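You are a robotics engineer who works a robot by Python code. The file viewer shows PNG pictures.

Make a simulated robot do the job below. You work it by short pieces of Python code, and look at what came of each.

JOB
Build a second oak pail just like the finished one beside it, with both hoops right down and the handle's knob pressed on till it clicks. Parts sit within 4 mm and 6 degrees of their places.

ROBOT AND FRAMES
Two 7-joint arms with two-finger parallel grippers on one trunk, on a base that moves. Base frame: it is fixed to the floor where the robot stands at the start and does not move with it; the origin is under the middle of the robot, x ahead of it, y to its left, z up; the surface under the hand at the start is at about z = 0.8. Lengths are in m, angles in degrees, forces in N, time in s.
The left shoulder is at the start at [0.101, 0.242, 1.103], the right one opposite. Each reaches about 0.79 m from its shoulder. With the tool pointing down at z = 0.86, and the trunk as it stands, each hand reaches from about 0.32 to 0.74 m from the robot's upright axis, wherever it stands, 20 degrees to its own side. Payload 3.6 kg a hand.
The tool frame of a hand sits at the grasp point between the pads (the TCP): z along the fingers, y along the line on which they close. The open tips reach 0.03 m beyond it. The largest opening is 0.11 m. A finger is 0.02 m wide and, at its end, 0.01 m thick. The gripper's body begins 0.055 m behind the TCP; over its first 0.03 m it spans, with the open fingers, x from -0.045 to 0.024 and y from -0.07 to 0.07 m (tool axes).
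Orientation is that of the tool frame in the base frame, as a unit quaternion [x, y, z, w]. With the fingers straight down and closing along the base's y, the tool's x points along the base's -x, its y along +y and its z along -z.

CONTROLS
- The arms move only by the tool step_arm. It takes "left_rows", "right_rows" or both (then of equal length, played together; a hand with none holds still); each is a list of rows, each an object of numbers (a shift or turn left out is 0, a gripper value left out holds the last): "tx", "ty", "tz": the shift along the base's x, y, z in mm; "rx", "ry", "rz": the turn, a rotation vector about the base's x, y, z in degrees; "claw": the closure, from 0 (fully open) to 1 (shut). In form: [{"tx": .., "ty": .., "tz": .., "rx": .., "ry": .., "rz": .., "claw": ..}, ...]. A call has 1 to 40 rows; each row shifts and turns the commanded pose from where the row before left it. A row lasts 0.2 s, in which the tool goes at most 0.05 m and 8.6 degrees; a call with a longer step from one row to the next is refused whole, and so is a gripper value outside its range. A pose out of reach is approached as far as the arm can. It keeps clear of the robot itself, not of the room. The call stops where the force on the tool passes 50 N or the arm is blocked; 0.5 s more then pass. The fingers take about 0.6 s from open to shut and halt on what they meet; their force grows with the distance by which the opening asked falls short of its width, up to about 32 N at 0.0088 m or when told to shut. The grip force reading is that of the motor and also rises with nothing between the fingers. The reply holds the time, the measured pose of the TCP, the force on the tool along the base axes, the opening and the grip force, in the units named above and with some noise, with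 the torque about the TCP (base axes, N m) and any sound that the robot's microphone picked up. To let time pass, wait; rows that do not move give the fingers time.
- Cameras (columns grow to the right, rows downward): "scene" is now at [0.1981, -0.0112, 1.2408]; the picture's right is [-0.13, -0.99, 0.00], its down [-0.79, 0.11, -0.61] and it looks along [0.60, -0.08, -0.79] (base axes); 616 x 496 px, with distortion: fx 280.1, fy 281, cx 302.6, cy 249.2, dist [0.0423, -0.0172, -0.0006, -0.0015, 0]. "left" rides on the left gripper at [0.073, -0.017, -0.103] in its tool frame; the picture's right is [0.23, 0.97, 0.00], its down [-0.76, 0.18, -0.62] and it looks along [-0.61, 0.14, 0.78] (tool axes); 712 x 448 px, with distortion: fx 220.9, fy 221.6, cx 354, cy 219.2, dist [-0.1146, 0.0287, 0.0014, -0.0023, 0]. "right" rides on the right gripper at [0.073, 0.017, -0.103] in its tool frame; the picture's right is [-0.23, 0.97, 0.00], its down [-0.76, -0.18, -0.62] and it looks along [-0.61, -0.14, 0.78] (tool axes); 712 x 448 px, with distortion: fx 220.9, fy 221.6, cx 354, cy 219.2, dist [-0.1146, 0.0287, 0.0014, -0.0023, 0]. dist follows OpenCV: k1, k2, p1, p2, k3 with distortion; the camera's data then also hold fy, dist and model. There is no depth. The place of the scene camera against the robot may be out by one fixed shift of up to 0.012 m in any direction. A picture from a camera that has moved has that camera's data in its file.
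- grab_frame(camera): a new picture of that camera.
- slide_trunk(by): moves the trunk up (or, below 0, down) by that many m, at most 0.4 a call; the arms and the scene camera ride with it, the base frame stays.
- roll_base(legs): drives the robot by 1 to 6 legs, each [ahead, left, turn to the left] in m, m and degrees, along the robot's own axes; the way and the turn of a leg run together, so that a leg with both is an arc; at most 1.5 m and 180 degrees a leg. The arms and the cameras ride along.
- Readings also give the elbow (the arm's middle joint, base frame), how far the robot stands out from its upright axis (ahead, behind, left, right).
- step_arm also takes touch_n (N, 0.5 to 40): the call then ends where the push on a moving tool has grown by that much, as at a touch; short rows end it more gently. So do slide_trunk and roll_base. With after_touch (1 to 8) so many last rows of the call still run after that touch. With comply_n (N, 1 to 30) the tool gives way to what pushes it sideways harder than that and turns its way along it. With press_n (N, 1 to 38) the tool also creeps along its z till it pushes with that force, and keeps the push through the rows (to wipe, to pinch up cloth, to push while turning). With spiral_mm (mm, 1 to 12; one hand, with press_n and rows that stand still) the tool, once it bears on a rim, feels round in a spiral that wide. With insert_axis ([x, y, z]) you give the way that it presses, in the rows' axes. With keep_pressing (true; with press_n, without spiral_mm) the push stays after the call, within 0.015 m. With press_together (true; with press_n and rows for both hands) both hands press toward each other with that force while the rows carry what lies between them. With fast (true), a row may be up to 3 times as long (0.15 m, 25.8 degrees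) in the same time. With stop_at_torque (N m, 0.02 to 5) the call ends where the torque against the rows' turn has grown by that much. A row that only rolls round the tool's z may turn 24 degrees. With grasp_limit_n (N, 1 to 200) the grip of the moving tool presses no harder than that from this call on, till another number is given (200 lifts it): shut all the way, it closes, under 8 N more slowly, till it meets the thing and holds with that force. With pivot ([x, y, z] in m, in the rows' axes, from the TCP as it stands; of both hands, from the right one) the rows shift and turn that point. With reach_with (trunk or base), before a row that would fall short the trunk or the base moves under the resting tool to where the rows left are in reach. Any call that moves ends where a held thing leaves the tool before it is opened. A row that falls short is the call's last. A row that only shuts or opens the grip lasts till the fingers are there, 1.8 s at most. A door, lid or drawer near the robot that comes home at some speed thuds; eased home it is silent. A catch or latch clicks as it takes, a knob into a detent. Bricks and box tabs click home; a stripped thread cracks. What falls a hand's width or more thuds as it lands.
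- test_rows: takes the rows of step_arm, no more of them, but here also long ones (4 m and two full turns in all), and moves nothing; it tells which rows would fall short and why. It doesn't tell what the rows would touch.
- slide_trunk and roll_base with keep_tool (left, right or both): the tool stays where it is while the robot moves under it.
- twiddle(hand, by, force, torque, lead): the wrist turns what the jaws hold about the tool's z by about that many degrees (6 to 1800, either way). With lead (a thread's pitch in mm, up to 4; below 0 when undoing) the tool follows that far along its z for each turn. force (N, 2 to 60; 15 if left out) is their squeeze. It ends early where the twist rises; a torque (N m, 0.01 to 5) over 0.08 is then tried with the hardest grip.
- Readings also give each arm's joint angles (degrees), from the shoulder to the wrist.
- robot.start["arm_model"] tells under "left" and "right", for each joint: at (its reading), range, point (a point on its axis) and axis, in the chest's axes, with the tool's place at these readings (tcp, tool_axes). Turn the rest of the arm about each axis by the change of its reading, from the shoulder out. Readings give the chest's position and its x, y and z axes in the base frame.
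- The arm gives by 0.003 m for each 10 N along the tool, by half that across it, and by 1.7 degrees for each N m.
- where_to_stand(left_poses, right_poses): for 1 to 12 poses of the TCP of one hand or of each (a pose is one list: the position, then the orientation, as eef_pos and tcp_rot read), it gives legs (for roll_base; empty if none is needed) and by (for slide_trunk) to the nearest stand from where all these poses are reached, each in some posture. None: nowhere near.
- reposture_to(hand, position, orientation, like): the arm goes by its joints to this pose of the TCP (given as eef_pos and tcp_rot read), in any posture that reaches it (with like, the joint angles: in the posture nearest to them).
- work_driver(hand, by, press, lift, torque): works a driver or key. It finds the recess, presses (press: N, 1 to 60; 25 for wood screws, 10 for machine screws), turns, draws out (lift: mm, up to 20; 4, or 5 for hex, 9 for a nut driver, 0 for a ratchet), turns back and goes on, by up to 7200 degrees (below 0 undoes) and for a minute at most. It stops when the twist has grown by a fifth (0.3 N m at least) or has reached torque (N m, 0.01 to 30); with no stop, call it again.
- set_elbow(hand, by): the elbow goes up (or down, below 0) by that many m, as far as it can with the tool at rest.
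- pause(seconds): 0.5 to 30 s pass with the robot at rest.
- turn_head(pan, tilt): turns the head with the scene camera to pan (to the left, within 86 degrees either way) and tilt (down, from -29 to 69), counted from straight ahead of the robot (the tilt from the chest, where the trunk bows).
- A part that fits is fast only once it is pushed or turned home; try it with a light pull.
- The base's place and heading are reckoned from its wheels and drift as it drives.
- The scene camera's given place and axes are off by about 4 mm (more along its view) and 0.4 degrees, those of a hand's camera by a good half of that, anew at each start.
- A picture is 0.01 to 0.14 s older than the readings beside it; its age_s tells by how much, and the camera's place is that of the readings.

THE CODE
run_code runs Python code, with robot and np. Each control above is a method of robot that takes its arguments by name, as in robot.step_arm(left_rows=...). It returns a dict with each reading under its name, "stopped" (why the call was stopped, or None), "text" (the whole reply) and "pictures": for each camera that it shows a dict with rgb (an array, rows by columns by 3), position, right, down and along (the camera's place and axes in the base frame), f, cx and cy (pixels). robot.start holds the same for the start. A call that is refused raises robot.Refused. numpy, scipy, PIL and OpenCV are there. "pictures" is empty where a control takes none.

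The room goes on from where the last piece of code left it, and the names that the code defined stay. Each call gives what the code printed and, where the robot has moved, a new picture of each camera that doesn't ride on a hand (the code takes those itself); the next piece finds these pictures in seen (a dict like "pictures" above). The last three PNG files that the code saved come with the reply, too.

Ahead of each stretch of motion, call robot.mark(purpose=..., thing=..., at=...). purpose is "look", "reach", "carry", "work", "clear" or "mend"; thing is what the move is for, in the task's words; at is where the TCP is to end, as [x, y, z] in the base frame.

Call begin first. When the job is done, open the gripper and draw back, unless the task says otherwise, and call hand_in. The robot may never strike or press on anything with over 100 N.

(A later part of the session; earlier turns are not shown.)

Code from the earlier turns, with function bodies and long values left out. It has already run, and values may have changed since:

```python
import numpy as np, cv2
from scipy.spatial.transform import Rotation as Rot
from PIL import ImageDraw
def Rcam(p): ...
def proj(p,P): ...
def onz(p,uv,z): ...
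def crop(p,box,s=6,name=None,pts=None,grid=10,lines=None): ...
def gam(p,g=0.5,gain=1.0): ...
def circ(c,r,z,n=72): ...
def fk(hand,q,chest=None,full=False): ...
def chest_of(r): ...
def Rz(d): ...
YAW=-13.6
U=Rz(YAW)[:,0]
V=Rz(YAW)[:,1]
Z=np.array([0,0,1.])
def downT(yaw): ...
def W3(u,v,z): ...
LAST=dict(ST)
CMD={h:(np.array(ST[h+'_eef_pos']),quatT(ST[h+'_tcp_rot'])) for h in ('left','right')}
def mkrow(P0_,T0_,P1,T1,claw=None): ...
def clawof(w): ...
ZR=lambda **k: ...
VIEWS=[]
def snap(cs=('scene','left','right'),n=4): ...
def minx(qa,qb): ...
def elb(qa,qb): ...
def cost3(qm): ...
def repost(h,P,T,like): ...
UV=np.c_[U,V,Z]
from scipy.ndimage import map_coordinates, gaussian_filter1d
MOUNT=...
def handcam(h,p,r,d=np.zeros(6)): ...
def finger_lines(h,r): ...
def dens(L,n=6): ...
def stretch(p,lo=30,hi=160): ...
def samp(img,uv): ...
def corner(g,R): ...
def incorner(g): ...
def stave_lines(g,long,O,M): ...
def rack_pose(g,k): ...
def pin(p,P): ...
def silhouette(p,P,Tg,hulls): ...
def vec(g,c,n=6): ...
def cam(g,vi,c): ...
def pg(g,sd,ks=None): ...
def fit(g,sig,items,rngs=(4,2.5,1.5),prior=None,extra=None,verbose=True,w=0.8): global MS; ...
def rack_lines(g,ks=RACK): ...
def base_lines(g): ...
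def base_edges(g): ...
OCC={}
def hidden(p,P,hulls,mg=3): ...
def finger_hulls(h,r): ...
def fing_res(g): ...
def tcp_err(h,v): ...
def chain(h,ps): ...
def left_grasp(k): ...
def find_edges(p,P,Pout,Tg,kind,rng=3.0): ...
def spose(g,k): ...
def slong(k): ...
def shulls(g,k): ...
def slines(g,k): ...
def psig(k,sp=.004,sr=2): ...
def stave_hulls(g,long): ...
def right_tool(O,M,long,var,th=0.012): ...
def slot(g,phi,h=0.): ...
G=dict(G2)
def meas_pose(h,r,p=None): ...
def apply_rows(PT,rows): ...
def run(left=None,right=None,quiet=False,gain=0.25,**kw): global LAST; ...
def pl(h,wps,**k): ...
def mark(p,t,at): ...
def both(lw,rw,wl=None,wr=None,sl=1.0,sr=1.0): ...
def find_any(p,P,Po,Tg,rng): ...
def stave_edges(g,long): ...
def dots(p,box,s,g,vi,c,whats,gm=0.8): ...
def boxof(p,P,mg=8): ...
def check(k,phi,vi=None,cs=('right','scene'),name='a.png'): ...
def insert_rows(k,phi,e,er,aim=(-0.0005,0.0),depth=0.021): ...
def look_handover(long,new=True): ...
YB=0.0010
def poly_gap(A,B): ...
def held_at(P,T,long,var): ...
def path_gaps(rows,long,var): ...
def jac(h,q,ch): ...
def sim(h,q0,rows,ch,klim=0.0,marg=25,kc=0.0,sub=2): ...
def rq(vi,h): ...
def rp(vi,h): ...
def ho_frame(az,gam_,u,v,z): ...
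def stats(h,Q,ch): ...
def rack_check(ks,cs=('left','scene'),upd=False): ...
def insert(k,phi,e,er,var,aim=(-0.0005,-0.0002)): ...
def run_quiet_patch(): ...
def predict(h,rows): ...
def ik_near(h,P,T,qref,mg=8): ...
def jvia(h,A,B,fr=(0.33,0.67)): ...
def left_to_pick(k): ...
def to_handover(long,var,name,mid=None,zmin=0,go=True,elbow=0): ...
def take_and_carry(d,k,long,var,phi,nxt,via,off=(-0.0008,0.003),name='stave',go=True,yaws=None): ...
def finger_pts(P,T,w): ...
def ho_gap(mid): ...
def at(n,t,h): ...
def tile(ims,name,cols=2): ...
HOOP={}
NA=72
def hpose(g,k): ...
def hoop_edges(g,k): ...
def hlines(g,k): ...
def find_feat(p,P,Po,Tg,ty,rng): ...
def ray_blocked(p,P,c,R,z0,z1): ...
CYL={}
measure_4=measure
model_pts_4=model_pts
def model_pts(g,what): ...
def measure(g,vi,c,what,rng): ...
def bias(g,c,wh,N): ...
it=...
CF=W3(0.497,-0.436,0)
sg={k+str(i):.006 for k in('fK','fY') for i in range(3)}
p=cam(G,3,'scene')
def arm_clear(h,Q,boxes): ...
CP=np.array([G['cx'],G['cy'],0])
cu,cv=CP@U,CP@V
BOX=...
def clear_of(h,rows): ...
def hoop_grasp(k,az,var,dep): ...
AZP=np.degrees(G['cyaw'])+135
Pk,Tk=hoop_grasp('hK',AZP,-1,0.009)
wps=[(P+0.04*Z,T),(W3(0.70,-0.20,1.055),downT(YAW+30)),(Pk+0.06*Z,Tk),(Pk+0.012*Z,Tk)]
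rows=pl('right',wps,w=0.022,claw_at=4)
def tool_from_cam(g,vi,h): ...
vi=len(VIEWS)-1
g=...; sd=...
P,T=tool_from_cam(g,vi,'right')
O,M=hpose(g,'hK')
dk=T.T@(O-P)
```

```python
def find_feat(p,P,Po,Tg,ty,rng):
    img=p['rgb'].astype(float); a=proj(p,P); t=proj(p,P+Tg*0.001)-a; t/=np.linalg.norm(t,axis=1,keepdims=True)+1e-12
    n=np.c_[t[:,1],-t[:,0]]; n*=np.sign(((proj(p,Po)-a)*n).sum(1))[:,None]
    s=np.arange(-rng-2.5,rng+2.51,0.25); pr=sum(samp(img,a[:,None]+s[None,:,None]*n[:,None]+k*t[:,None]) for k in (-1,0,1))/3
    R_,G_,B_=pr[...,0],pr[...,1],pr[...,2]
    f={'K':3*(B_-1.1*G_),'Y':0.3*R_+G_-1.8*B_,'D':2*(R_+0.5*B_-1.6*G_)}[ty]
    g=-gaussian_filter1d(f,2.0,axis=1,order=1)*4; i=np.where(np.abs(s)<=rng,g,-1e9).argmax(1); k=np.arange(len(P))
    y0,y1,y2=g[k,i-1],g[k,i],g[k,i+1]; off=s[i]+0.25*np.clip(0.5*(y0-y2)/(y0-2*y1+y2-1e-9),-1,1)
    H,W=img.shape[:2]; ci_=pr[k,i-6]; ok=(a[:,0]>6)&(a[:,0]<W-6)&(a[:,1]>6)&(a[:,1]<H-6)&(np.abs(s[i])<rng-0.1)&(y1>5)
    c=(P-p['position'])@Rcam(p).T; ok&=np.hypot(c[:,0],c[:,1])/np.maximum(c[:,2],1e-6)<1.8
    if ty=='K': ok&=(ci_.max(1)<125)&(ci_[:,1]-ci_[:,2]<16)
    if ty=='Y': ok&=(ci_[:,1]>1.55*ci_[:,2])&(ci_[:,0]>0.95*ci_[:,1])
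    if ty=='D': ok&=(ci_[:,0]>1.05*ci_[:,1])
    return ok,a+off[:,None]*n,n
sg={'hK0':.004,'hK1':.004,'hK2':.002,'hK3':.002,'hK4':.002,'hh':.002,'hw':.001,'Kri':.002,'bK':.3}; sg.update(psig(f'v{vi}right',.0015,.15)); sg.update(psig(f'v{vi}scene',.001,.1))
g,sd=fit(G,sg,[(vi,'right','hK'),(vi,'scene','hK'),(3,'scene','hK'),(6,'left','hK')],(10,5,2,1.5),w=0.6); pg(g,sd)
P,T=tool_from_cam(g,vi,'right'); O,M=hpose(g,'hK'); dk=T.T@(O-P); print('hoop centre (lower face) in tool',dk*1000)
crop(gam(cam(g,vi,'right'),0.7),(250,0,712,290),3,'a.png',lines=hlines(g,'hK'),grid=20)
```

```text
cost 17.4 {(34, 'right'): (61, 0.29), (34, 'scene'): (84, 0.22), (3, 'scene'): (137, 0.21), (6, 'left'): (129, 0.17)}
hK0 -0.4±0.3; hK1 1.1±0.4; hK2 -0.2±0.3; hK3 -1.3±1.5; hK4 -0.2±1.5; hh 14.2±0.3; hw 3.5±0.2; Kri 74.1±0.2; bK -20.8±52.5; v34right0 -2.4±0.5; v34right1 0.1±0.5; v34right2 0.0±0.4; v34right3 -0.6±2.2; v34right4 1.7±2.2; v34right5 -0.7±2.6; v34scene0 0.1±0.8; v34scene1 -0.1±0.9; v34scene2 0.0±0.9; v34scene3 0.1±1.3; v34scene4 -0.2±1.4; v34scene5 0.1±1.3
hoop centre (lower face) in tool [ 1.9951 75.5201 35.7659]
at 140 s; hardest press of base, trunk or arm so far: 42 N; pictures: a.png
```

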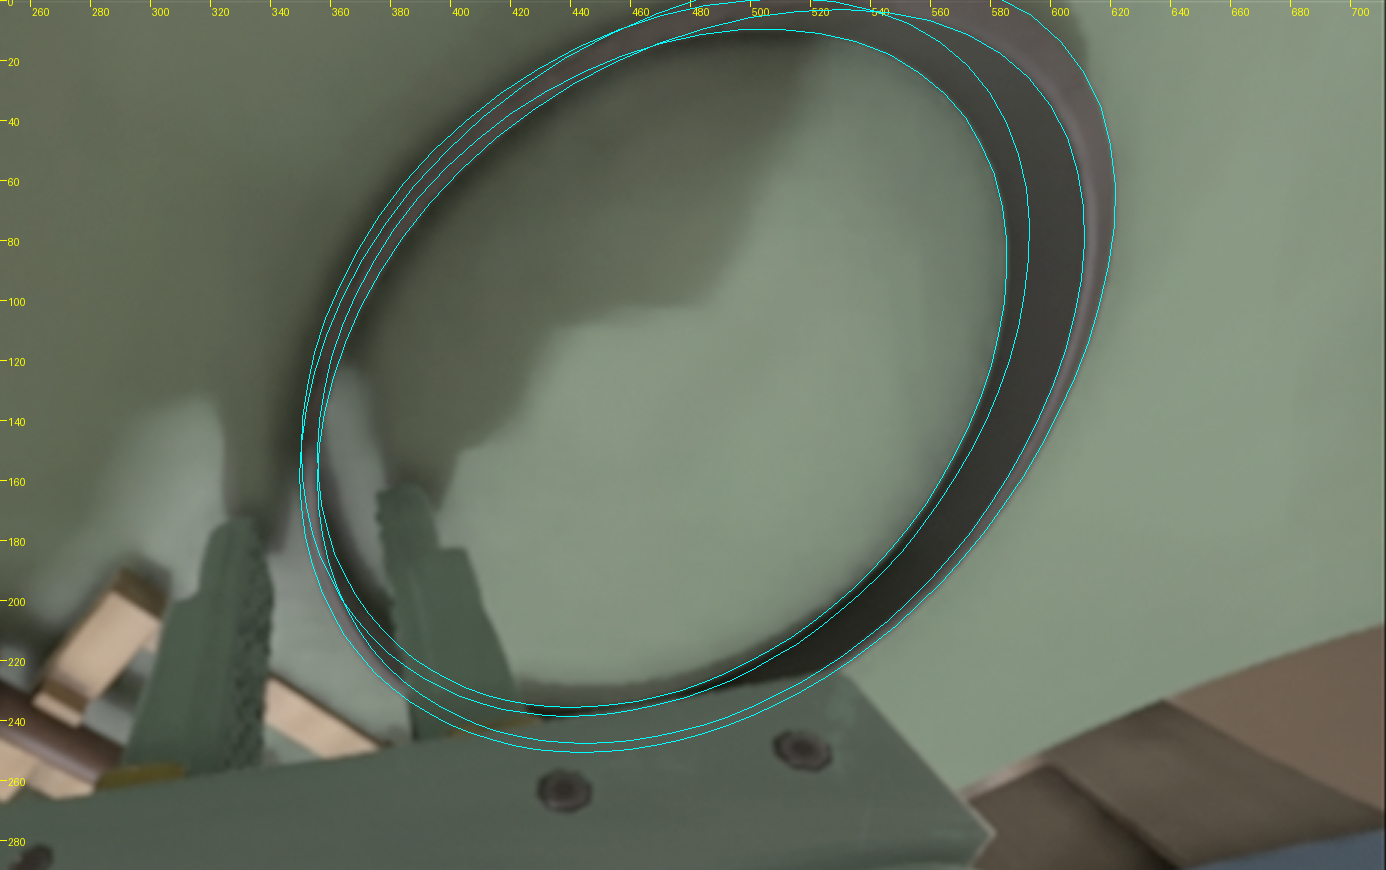

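```python
for k in ('hh','hw','Kri','bK'): G[k]=g[k]
P,T=CMD['right']; sh=T@np.array([0.0015,-0.001,0.0018])
r=run(right=[mkrow(P,T,P+sh,T,1),ZR(claw=1)])
PK_above=CP+Rz(AZP)[:,0]*0.076+Z*(0.997+0.012+0.034)
mark('carry','black hoop',PK_above-0.06*Z)
r=run(right=[dict(ZR(),tz=6),dict(ZR(),tz=14),dict(ZR(),tz=14)])
def hoop_in_hand(k,h,guess,cs=(),rng=(10,5,2,1.5),name='a.png',sr=3):
    vi=len(VIEWS)-1; P,T=tool_from_cam(G,vi,h); HOOP[k]=(HOOP[k][0],P+T@guess[0],T@guess[1])
    sg=psig(k,.004,sr); sg.pop(k+'5')
    def pinch(g):
        O,M=hpose(g,k); q=T.T@(O-P); a=T.T@M[:,2]; n=np.array([0,-np.sign(q[1]),0.]); n-=a*(a@n); w=q+n/np.linalg.norm(n)*(G[HOOP[k][0]+'ri']+G['hw']/2)+a*0.009
        return [(w[1]-(YB if h=='right' else 0))/0.001]
    g,sd=fit(G,sg,[(vi,c,k) for c in (h,)+cs],rng,extra=pinch,w=0.6); O,M=hpose(g,k); HOOP[k]=(HOOP[k][0],O,M)
    rel=(T.T@(O-P),T.T@M); print('in tool: centre',np.round(rel[0]*1000,1),'axis',np.round(rel[1][:,2],4),'tilt',np.degrees(np.arccos(abs(rel[1][2,2]))).round(2),'sd',np.round([sd[k+str(i)]*1000 for i in range(5)],1))
    p=cam(G,vi,h); crop(gam(p,0.7),(250,0,712,290) if rel[0][1]>0 else (0,0,462,290),3,name,lines=hlines(G,k),grid=20); return rel
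snap(); relK=hoop_in_hand('hK','right',(np.array([0,0.0765,0.036]),np.diag([1.,-1,-1])),('scene',))
```

```text
t 140.4 rows 2 stopped: None
 right uvz [ 0.7597 -0.3961  0.8386] err [ 0.3 -0.4  3.1] [0.02 0.07 0.16] F [-0.8 -1.3  3.2] Tq [-0.    0.05 -0.05] w 0.0021 gf 31.7 q [ 108   36 -122   47  -91   86  -73]
t 141.5 rows 3 stopped: None
 right uvz [ 0.7594 -0.3963  0.8685] err [-0.2 -0.6 -1.8] [0.23 0.33 0.38] F [ 0.9 -0.1 -1.4] Tq [0.07 0.13 0.02] w 0.0024 gf 32.3 q [ 112   36 -123   48  -92   90  -74]
cost 14.5 {(35, 'right'): (96, 0.33), (35, 'scene'): (89, 0.29)}
in tool: centre [ 1.6 75.7 37.1] axis [-0.002   0.0157 -0.9998] tilt 1.13 sd [0.1 0.1 0.2 1.7 2.3]
at 141 s; hardest press of base, trunk or arm so far: 42 N; pictures: scene, a.png
```

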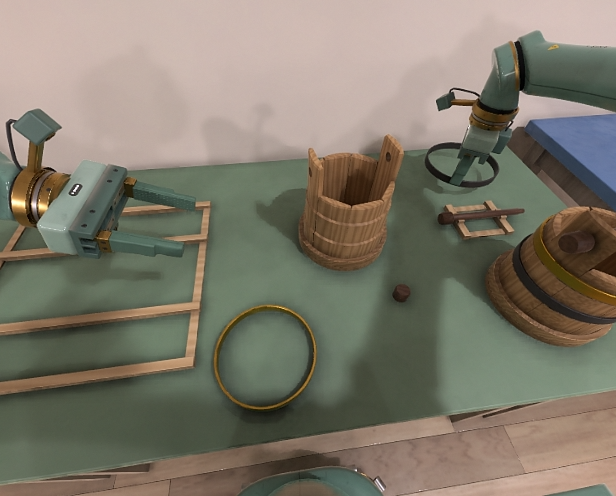

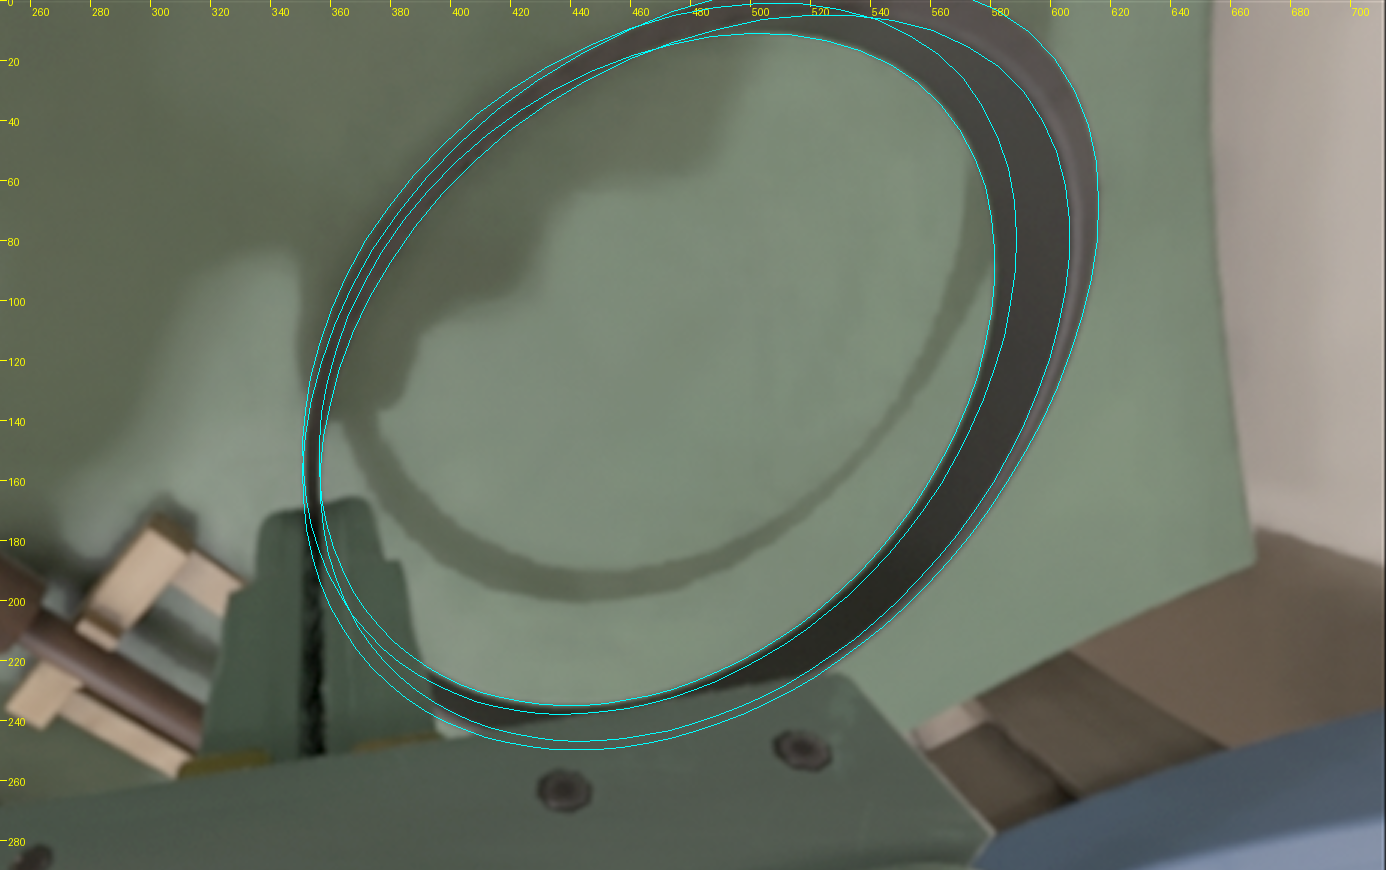

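```python
def hoop_tool(rel,c,Tnom):
    a=Tnom@rel[1][:,2]; T=Rot.from_rotvec(np.cross(a,Z)).as_matrix()@Tnom; return c-T@rel[0],T
Pa,Ta=hoop_tool(relK,CP+1.009*Z,Tk); P,T=CMD['right']
wps=[(W3(0.735,-0.335,1.02),Ta),(W3(0.69,-0.245,1.06),Ta),(Pa+0.012*Z-0.02*V,Ta),(Pa,Ta)]
rows=pl('right',wps,speed=0.8); t=robot.test_rows(right_rows=rows)['text']; print(t); c=clear_of('right',rows)
print(np.round([apply_rows(CMD['right'],rows[:i])[0]@UV for i in range(1,len(rows)+1)],3))
if 'every' in t and c>0.02:
    r=run(right=rows); snap(); vi=len(VIEWS)-1
    relK=hoop_in_hand('hK','right',relK,rng=(4,2,1.5))
    tile([crop(gam(cam(G,vi,'scene'),0.8),(285,110,420,280),5),crop(gam(cam(G,vi,'left'),0.8),(200,0,350,175),5)],'b.png')
    crop(gam(cam(G,vi,'right'),0.7),(320,0,640,260),4.5,'a.png')
```

```text
every row is in reach
 predict right: lowest elbow [ 0.479 -0.4    1.123] lowest wrist 1.059 margin 22 (j3) end [ 138   23 -110   96  -91  100  -19]
  clearance (finished ears, finished body, new pail, table) [0.053 0.101 0.115 0.125]
[[ 0.759 -0.394  0.885]
 [ 0.758 -0.389  0.916]
 [ 0.753 -0.377  0.952]
 [ 0.747 -0.363  0.984]
 [ 0.739 -0.345  1.009]
 [ 0.731 -0.326  1.028]
 [ 0.717 -0.297  1.045]
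 [ 0.7   -0.265  1.057]
 [ 0.684 -0.234  1.06 ]
 [ 0.663 -0.204  1.06 ]
 [ 0.64  -0.173  1.059]
 [ 0.621 -0.142  1.059]
 [ 0.611 -0.111  1.057]
 [ 0.611 -0.091  1.051]
 [ 0.611 -0.084  1.045]]
t 144.9 rows 15 stopped: None
 right uvz [ 0.6111 -0.0848  1.0427] err [ 0.2 -1.  -2.2] [-0.16 -0.03 -0.09] F [-0.5  0.5 -2.2] Tq [0.08 0.1  0.01] w 0.0024 gf 31.8 q [ 137   23 -110   97  -91  100  -19]
cost 10.5 {(36, 'right'): (101, 0.38)}
in tool: centre [ 1.7 76.  37.7] axis [ 0.0032  0.0216 -0.9996] tilt 1.57 sd [0.1 0.2 0.2 2.7 2.7]
at 145 s; hardest press of base, trunk or arm so far: 42 N; pictures: scene, b.png, a.png
```

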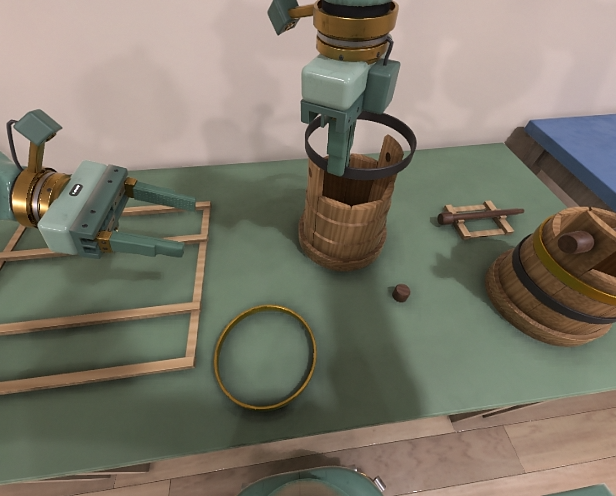

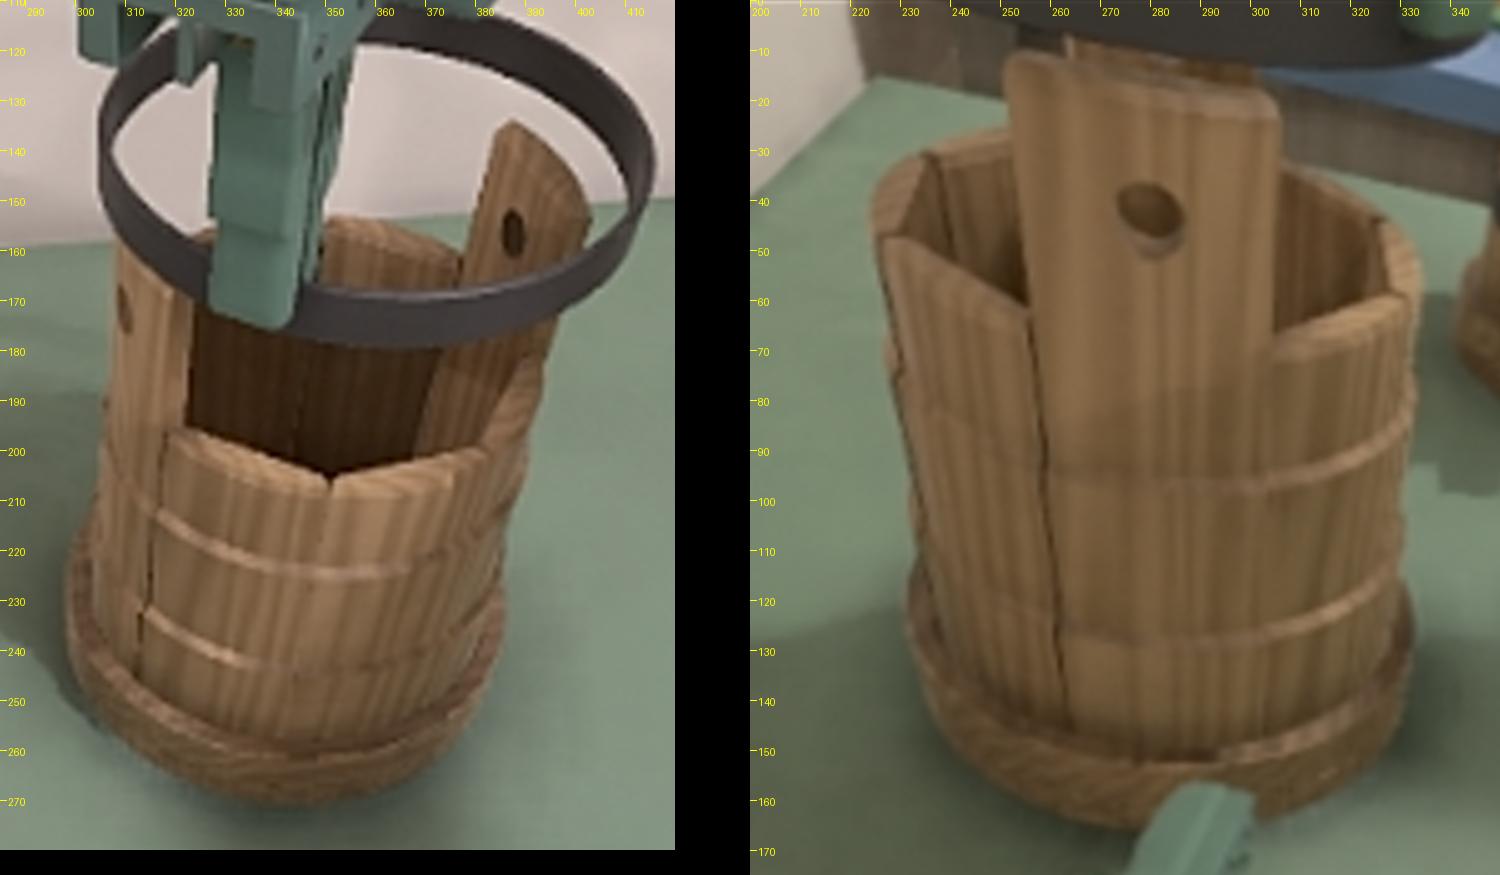

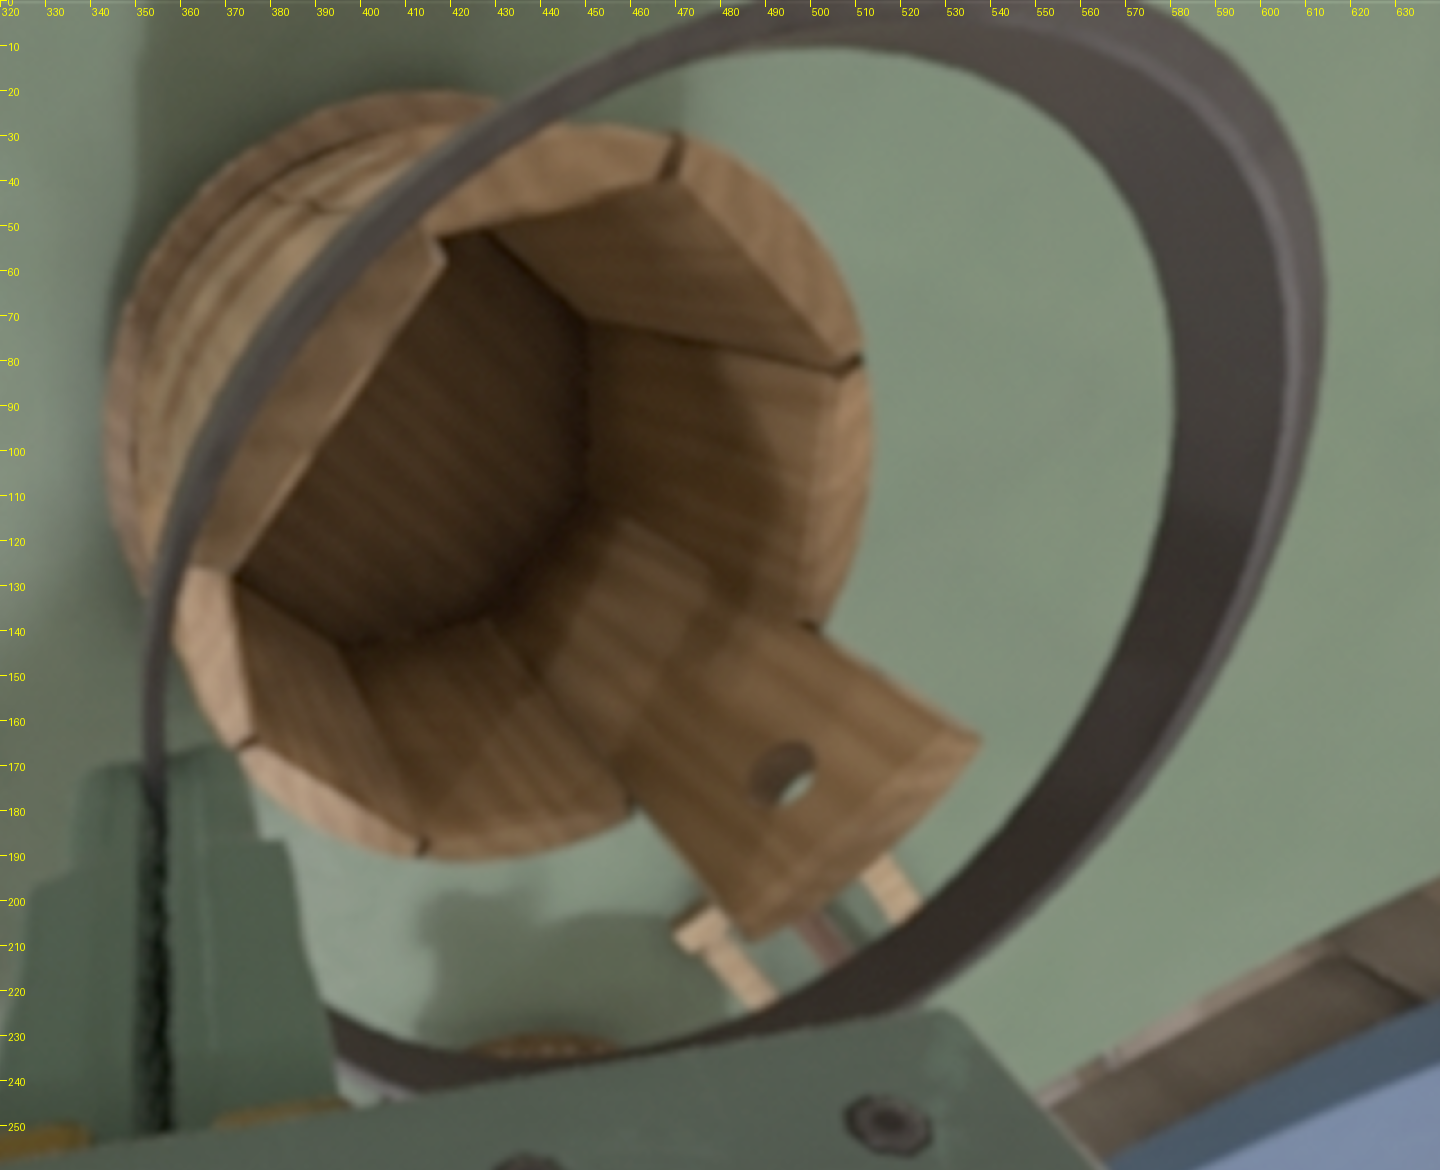

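```python
ZF=G['zb']-0.018; G['ptop']=0.; G['pR']=0.
def pail_edges(g):
    c=np.array([g['cx'],g['cy'],0]); a=np.radians(np.arange(0,360,5.)+2.5); ear=np.abs(np.abs(np.degrees(a)-180)-90)<22.5; a=a+g['cyaw']
    n=np.c_[np.cos(a),np.sin(a),0*a]; t=np.c_[-n[:,1],n[:,0],0*a]; zz=np.where(ear,g['Ll'],g['Ls'])+ZF-0.002+g['ptop']
    P=[c+n*(g['R2']+g['pR'])+zz[:,None]*Z,c+n*g['Rout']+g['zt']*Z,c+n*g['Rout']+g['zb']*Z]; T=[t,t,t]
    for R,z in ((g['R2'],0.938),(g['R1'],0.905),(g['R1'],0.89),(g['R0'],0.86),(g['R0'],0.845)): P.append(c+n*(R+g['pR'])+z*Z); T.append(np.tile(Z,(72,1)))
    return np.vstack(P),np.vstack(T)
def pail_hulls(g):
    c=(g['cx'],g['cy']); H=[np.r_[circ(c,R,z0),circ(c,R,z1)] for R,z0,z1 in((g['Rout'],g['zt'],g['zb']),(g['R0']+g['pR'],ZF,ZF+g['h1']),(g['R1']+g['pR'],ZF,ZF+g['h2']),(g['R2']+g['pR'],ZF,ZF+g['Ls']-.002+g['ptop']))]
    for phi in (90,-90):
        O,M=slot(g,phi,-0.018+g['ptop']); H.append(O+M[:,0]*g['pR']+stave_hulls(g,True)[2]@M.T)
    return H
measure_5=measure; model_pts_5=model_pts
def model_pts(g,what): return pail_edges(g)[0] if what=='pail' else model_pts_5(g,what)
def measure(g,vi,c,what,rng):
    if what!='pail': return measure_5(g,vi,c,what,rng)
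    p=cam(g,vi,c); P,T=pail_edges(g); m,Po=silhouette(p,P,T,pail_hulls(g)); ok,uv,n=find_edges(p,P,Po,T,'wa',rng)
    co=samp(p['rgb'].astype(float),uv+2.5*n); ok&=(co[:,1]-co[:,2]>9)|(co[:,0]>150)
    occ=sum([finger_hulls(h,VIEWS[vi]['r']) for h in('left','right')],[]); occ=[H for H in occ if (((H-p['position'])@Rcam(p).T)[:,2]>0.005).all()]
    return ok&m&~hidden(p,P,occ,2),uv,n
def dots(p,box,s,g,vi,c,whats,gm=0.8):
    im=crop(gam(p,gm),box,s); d=ImageDraw.Draw(im)
    for m in MS:
        if m[:2]==(vi,c) and m[2] in whats:
            for u,v in proj(p,model_pts(g,m[2])[m[3]]):
                X=(u-box[0])*s;Y=(v-box[1])*s; d.ellipse([X-1.4,Y-1.4,X+1.4,Y+1.4],fill=(255,0,0) if m[2] in('base','pail') else (0,255,255))
    return im
def hoop_check(k,cs,name='a.png',rng=(4,2,1.5),sp=.003,sr=1.0):
    vi=len(VIEWS)-1; sg={'ptop':.0007,'pR':.0005}
    for c in cs: sg.update(psig(f'v{vi}{c}',*((.0015,.15) if c!='scene' else (.0008,.08))))
    sg.update(psig(k,sp,sr)); sg.pop(k+'5'); CYL[k]=[(CP,0.0705,0.8,0.947)]
    g,sd=fit(G,sg,[(vi,c,w) for c in cs for w in(k,'pail')],rng,w=0.6); O,M=hpose(g,k); ims=[]
    for c in cs:
        p=cam(g,vi,c); b=boxof(p,np.vstack(pail_hulls(g)+hlines(g,k))); b=(max(b[0],0),max(b[1],0),min(b[2],712),min(b[3],300)); ims.append(dots(p,b,min(700/(b[2]-b[0]),900/(b[3]-b[1])),g,vi,c,(k,'pail')))
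    tile(ims,name,len(ims)); HOOP[k]=(HOOP[k][0],O,M)
    print('hoop centre - pail axis (u,v) mm',np.round((O-CP)@UV[:,:2]*1000,1),'z',round(O[2],4),'axis lean (u,v) deg',np.round(np.degrees(M[:,2]@UV[:,:2]),2),'sd',np.round([sd[k+str(i)]*1000 for i in range(5)],1),'ptop,pR',round(g['ptop']*1000,1),round(g['pR']*1000,1))
    return O,M,g
O,M,g=hoop_check('hK',('right','scene','left'))
```

```text
cost 40.5 {(36, 'right'): (157, 0.4), (36, 'scene'): (153, 0.37), (36, 'left'): (82, 0.25)}
hoop centre - pail axis (u,v) mm [-0.4 -2.8] z 1.006 axis lean (u,v) deg [0.22 0.41] sd [0.2 0.3 0.4 2.3 2.4] ptop,pR 0.6 -0.3
at 145 s; hardest press of base, trunk or arm so far: 42 N; pictures: a.png
```

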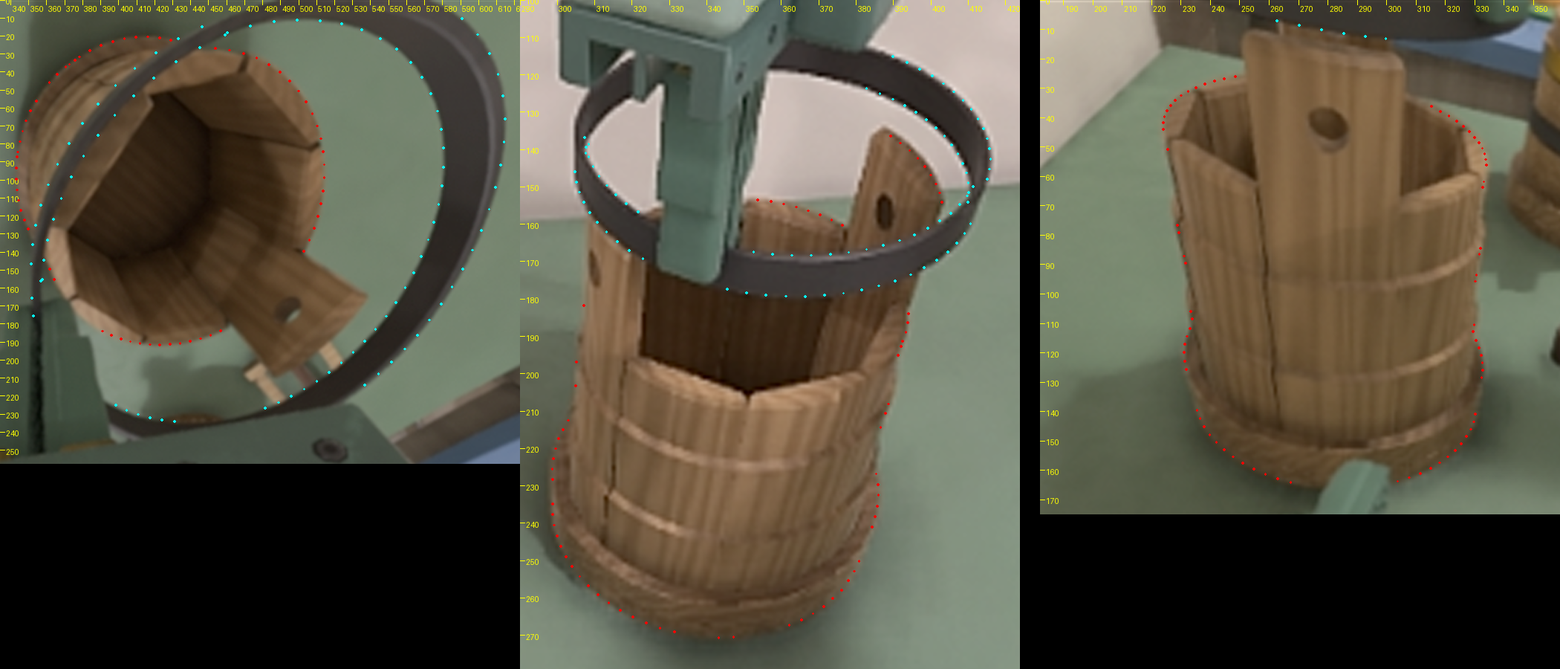

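```python
def hoop_rows(h,rel,O,M,zs):
    P,T=CMD[h]; c=P+T@rel[0]; Rr=Rot.from_rotvec(np.cross(M[:,2],Z)).as_matrix(); sh=CP-O; sh[2]=0
    rows=[];PT=(P,T)
    for z in zs:
        w=(c+sh+(z-O[2])*Z+Rr@(P-c),Rr@T); rows.append(mkrow(*PT,*w)); PT=w
    return rows
r=run(right=hoop_rows('right',relK,O,M,[1.003,0.998,0.993,0.983,0.968,0.955,0.949,0.9455,0.943]),touch_n=4)
snap(); HOOP['hK']=('K',CP+0.944*Z,M); O,M,g=hoop_check('hK',('right','scene','left'))
```

```text
t 148.1 rows 9 stopped: None
 right uvz [ 0.6113 -0.0808  0.9805] err [ 0.1  0.8 -0.9] [ 0.12 -0.08 -0.06] F [ 0.7 -0.4 -2.5] Tq [0.12 0.1  0.  ] w 0.0024 gf 32.4 q [ 131   24 -112  101  -94   91  -11]
cost 38.2 {(37, 'right'): (112, 0.39), (37, 'scene'): (102, 0.36), (37, 'left'): (108, 0.45)}
hoop centre - pail axis (u,v) mm [-0.4  1.4] z 0.944 axis lean (u,v) deg [-0.05 -0.28] sd [0.2 0.3 0.4 2.5 3. ] ptop,pR 0.1 -0.0
at 148 s; hardest press of base, trunk or arm so far: 42 N; pictures: scene, a.png
```

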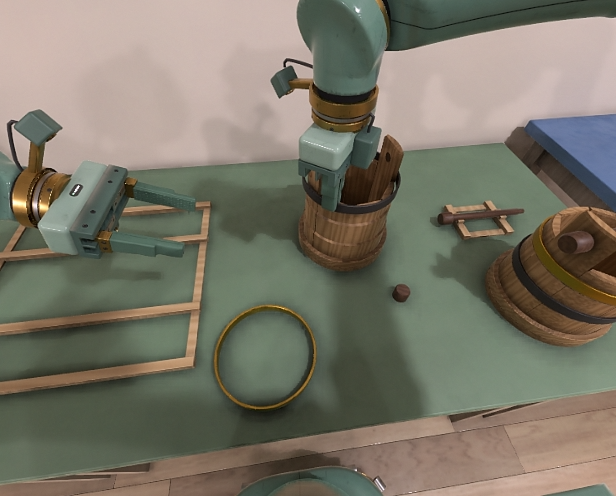

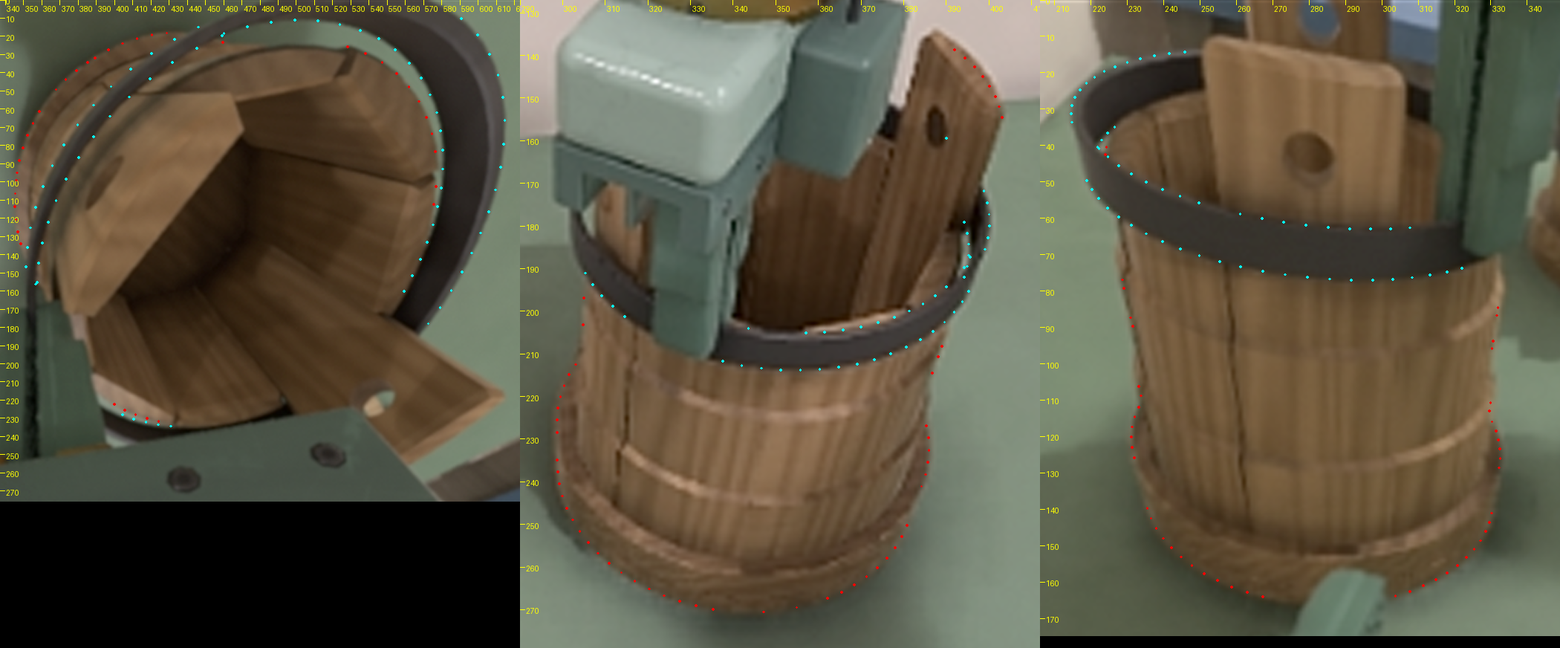

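```python
P,T=CMD['right']; tip=P+0.033*T[:,2]; nP=Rz(AZP)[:,0]; want=Z+np.tan(np.radians(2.2))*nP; want/=np.linalg.norm(want)
Rr=Rot.from_rotvec(np.cross(M[:,2],want)).as_matrix(); sh=0.0003*U-0.001*V-0.0012*Z
r=run(right=[mkrow(P,T,tip+sh+Rr@(P-tip),Rr@T)])
snap(); HOOP['hK']=('K',CP+0.946*Z,Rr@M); O,M,g=hoop_check('hK',('right','scene','left'))
if np.linalg.norm((O-CP)[:2])<0.0018:
    r=run(right=[ZR(claw=clawof(0.03))]); print([l for l in r['text'].split('\n') if 'ound' in l or 'hear' in l])
    snap(); vi=len(VIEWS)-1; HOOP['tK']=('K',CP+0.8675*Z,UV)
    tile([crop(gam(cam(G,vi,'scene'),0.8),(285,110,420,280),5,lines=hlines(G,'tK')[2:]),crop(gam(cam(G,vi,'left'),0.8),(200,0,350,175),5,lines=hlines(G,'tK')[2:])],'b.png')
```

```text
t 148.7 rows 1 stopped: None
 right uvz [ 0.6109 -0.0799  0.9785] err [ 0.4  1.5 -1.5] [ 0.15  0.12 -0.03] F [ 0.3 -0.9 -1.9] Tq [0.08 0.13 0.  ] w 0.0024 gf 31.6 q [ 132   23 -113  102  -96   90  -10]
cost 36.5 {(38, 'right'): (120, 0.32), (38, 'scene'): (99, 0.32), (38, 'left'): (122, 0.46)}
hoop centre - pail axis (u,v) mm [-0.2  1. ] z 0.9445 axis lean (u,v) deg [-1.47  1.14] sd [0.2 0.3 0.4 2.5 2.8] ptop,pR 0.0 -0.1
t 149.2 rows 1 stopped: None
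 right uvz [ 0.6093 -0.0808  0.9799] err [-1.3  0.3  0.3] [-0.01 -0.23 -0.12] F [ 0.2 -0.4 -0.2] Tq [-0.01 -0.    0.02] w 0.0306 gf 0.0 q [ 132   23 -113  102  -96   90   -9]
   right_mean force : [0.07, -0.26, -0.9]
[]
at 149 s; hardest press of base, trunk or arm so far: 42 N; pictures: scene, a.png, b.png
```

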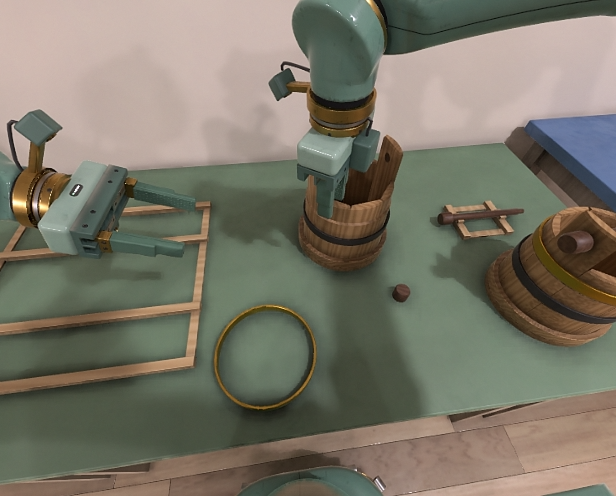

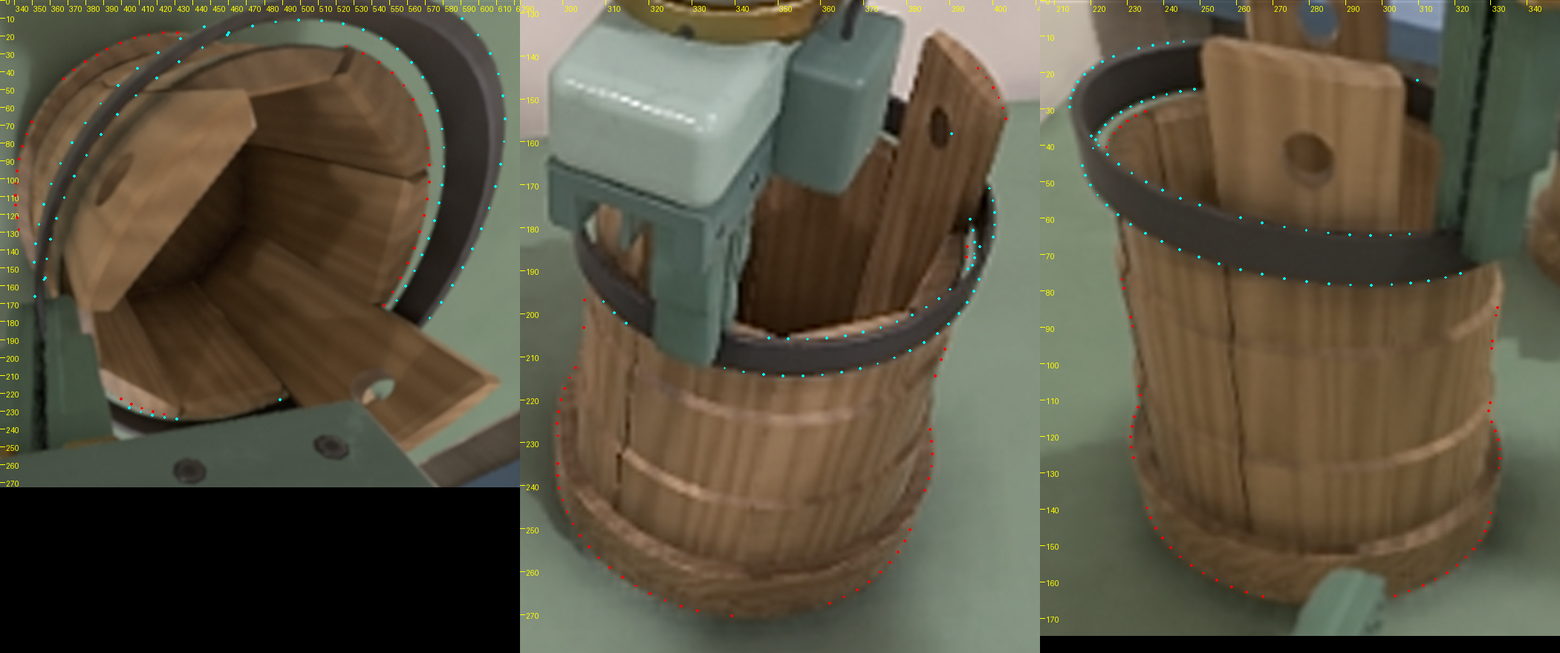

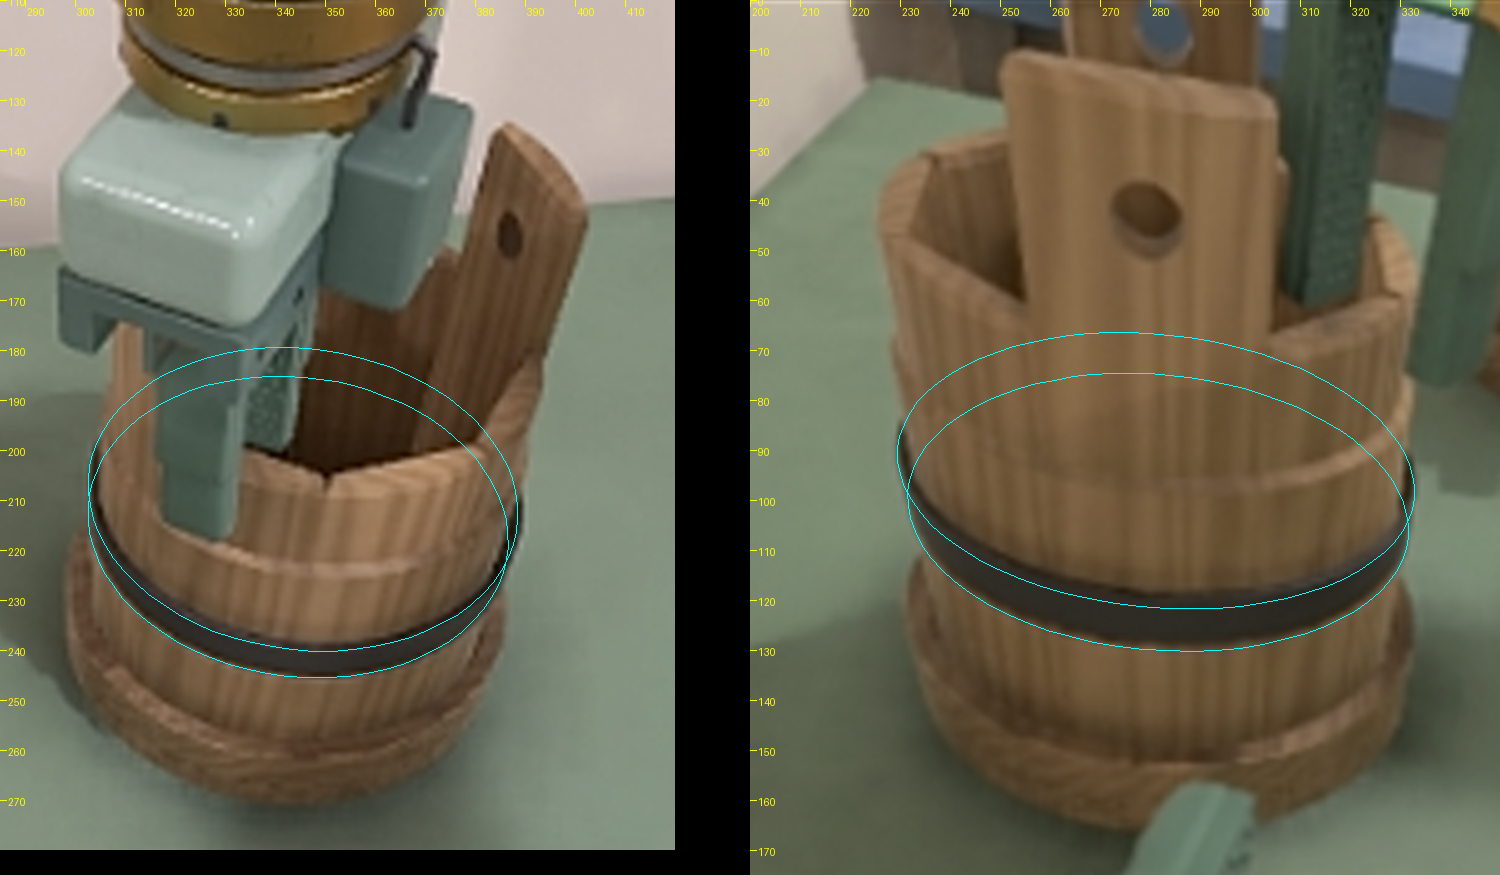

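```python
HOOP['hK']=('K',CP+0.868*Z,UV); O,M,g=hoop_check('hK',('right','scene','left'))
sg={k+str(i):.006 for k in('fK','fY') for i in range(3)}
g,sd=fit(G,sg,[(vi,c,k) for vi,c in[(3,'scene'),(2,'scene'),(2,'right'),(3,'right'),(13,'right')] for k in('fK','fY')],(3,1.5),w=0.6)
for k in ('fK','fY'): HOOP[k]=(HOOP[k][0],)+hpose(g,k); print(k,HOOP[k][1]@UV)
g,sd=fit(G,{'Yri':.003,'bY':.3,'hY0':.01,'hY1':.01,'hY2':.001},[(vi,c,'hY') for vi,c in[(3,'scene'),(0,'scene'),(0,'left'),(0,'right'),(2,'right'),(7,'right'),(20,'right'),(23,'right')]],(3,1.5),w=0.6); pg(g,sd)
G['Yri']=g['Yri'];G['bY']=g['bY']; HOOP['hY']=('Y',)+hpose(g,'hY')
def hoop_grasp(k,az,var,dep):
    ty,O,M=HOOP[k]; n=Rz(az)[:,0]; return np.r_[O[:2],G['zt']]+n*(G[ty+'ri']+G['hw']/2)+Z*(0.014-dep+0.03),downT(az+90*var)
AZY=np.degrees(G['cyaw'])-45
Py,Ty=hoop_grasp('hY',AZY,1,0.009); P,T=CMD['right']; print(Py@UV)
wps=[(P+0.012*Z,T),(P+0.018*Z+0.05*Rz(AZP+10)[:,0],Ty),(Py+0.05*Z,Ty),(Py,Ty)]
rows=pl('right',wps); print(len(rows),robot.test_rows(right_rows=rows)['text']); clear_of('right',rows)
print(np.round([apply_rows(CMD['right'],rows[:i])[0]@UV for i in range(1,len(rows)+1)],3))
def hand_pts(h,P,T,w):
    b=[[x,y,z] for x in(-.024,.024) for y in np.linspace(-.07,.07,8) for z in(-.055,-.095)]+[[-.047,y,z] for y in(-.02,0,.02) for z in(-.055,-.1)]
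    m=MOUNT[h][0]; b+=[list(m+np.array([x,y,z])) for x in(-.022,.035) for y in(-.025,.025) for z in(-.035,.018)]
    return np.r_[finger_pts(P,T,w),P+np.array(b)@T.T]
def hand_gap(h,rows,w,start=None):
    out=[]; oh='left' if h=='right' else 'right'; B=hand_pts(oh,*CMD[oh],LAST[oh+'_grip_width']); R=Rz(np.degrees(G['cyaw']))
    for i in range(1,len(rows)+1):
        A=hand_pts(h,*apply_rows(start or CMD[h],rows[:i]),w); q=(A-CP)@R; d1=np.hypot(np.maximum(np.hypot(q[:,0],q[:,1])-0.078,0),np.maximum(q[:,2]-0.947,0)).min()
        q[:,1]=np.abs(q[:,1]); d2=np.linalg.norm(q-np.clip(q,[-.027,.059,0],[.027,.071,.997]),axis=1).min()
        out.append((round(min(d1,d2)*1000),round(1000*np.linalg.norm(A[:,None]-B[None],axis=2).min())))
    print('  hand to (pail, other hand) mm',out)
hand_gap('right',rows,0.03)
```

```text
cost 48.8 {(39, 'right'): (98, 0.53), (39, 'scene'): (132, 0.26), (39, 'left'): (132, 0.4)}
hoop centre - pail axis (u,v) mm [-0.2 -0.6] z 0.869 axis lean (u,v) deg [-0.24 -0.07] sd [0.2 0.2 0.5 6.6 5.7] ptop,pR 0.9 -1.2
cost 60.5 {(3, 'scene'): (77, 0.48), (2, 'scene'): (43, 0.66), (2, 'right'): (101, 0.35), (3, 'right'): (89, 0.38), (13, 'right'): (84, 0.57)}
fK [ 0.4938 -0.4375  0.8678]
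fY [ 0.4943 -0.4379  0.9148]
cost 179.0 {(3, 'scene'): (144, 0.41), (0, 'scene'): (144, 0.54), (0, 'left'): (144, 0.5), (0, 'right'): (141, 0.48), (2, 'right'): (144, 0.37), (7, 'right'): (70, 0.5), (20, 'right'): (100, 0.82), (23, 'right'): (109, 0.52)}
Yri 71.5±0.0; bY 158.1±26.5; hY0 0.0±0.1; hY1 0.0±0.1; hY2 -0.9±0.1
[ 0.5171 -0.0075  0.837 ]
9 every row is in reach
 predict right: lowest elbow [ 0.52  -0.266  1.154] lowest wrist 1.027 margin 30 (j4) end [ 116   11 -116  112 -108   75   23]
  clearance (finished ears, finished body, new pail, table) [0.099 0.151 0.037 0.093]
[[ 0.61  -0.081  0.992]
 [ 0.59  -0.072  0.996]
 [ 0.56  -0.054  0.996]
 [ 0.541 -0.036  0.977]
 [ 0.527 -0.02   0.942]
 [ 0.518 -0.009  0.903]
 [ 0.517 -0.007  0.869]
 [ 0.517 -0.007  0.846]
 [ 0.517 -0.007  0.837]]
  hand to (pail, other hand) mm [(12, 142), (18, 137), (37, 127), (42, 103), (43, 71), (50, 43), (51, 44), (51, 40), (51, 39)]
at 149 s; hardest press of base, trunk or arm so far: 42 N; pictures: scene, a.png
```

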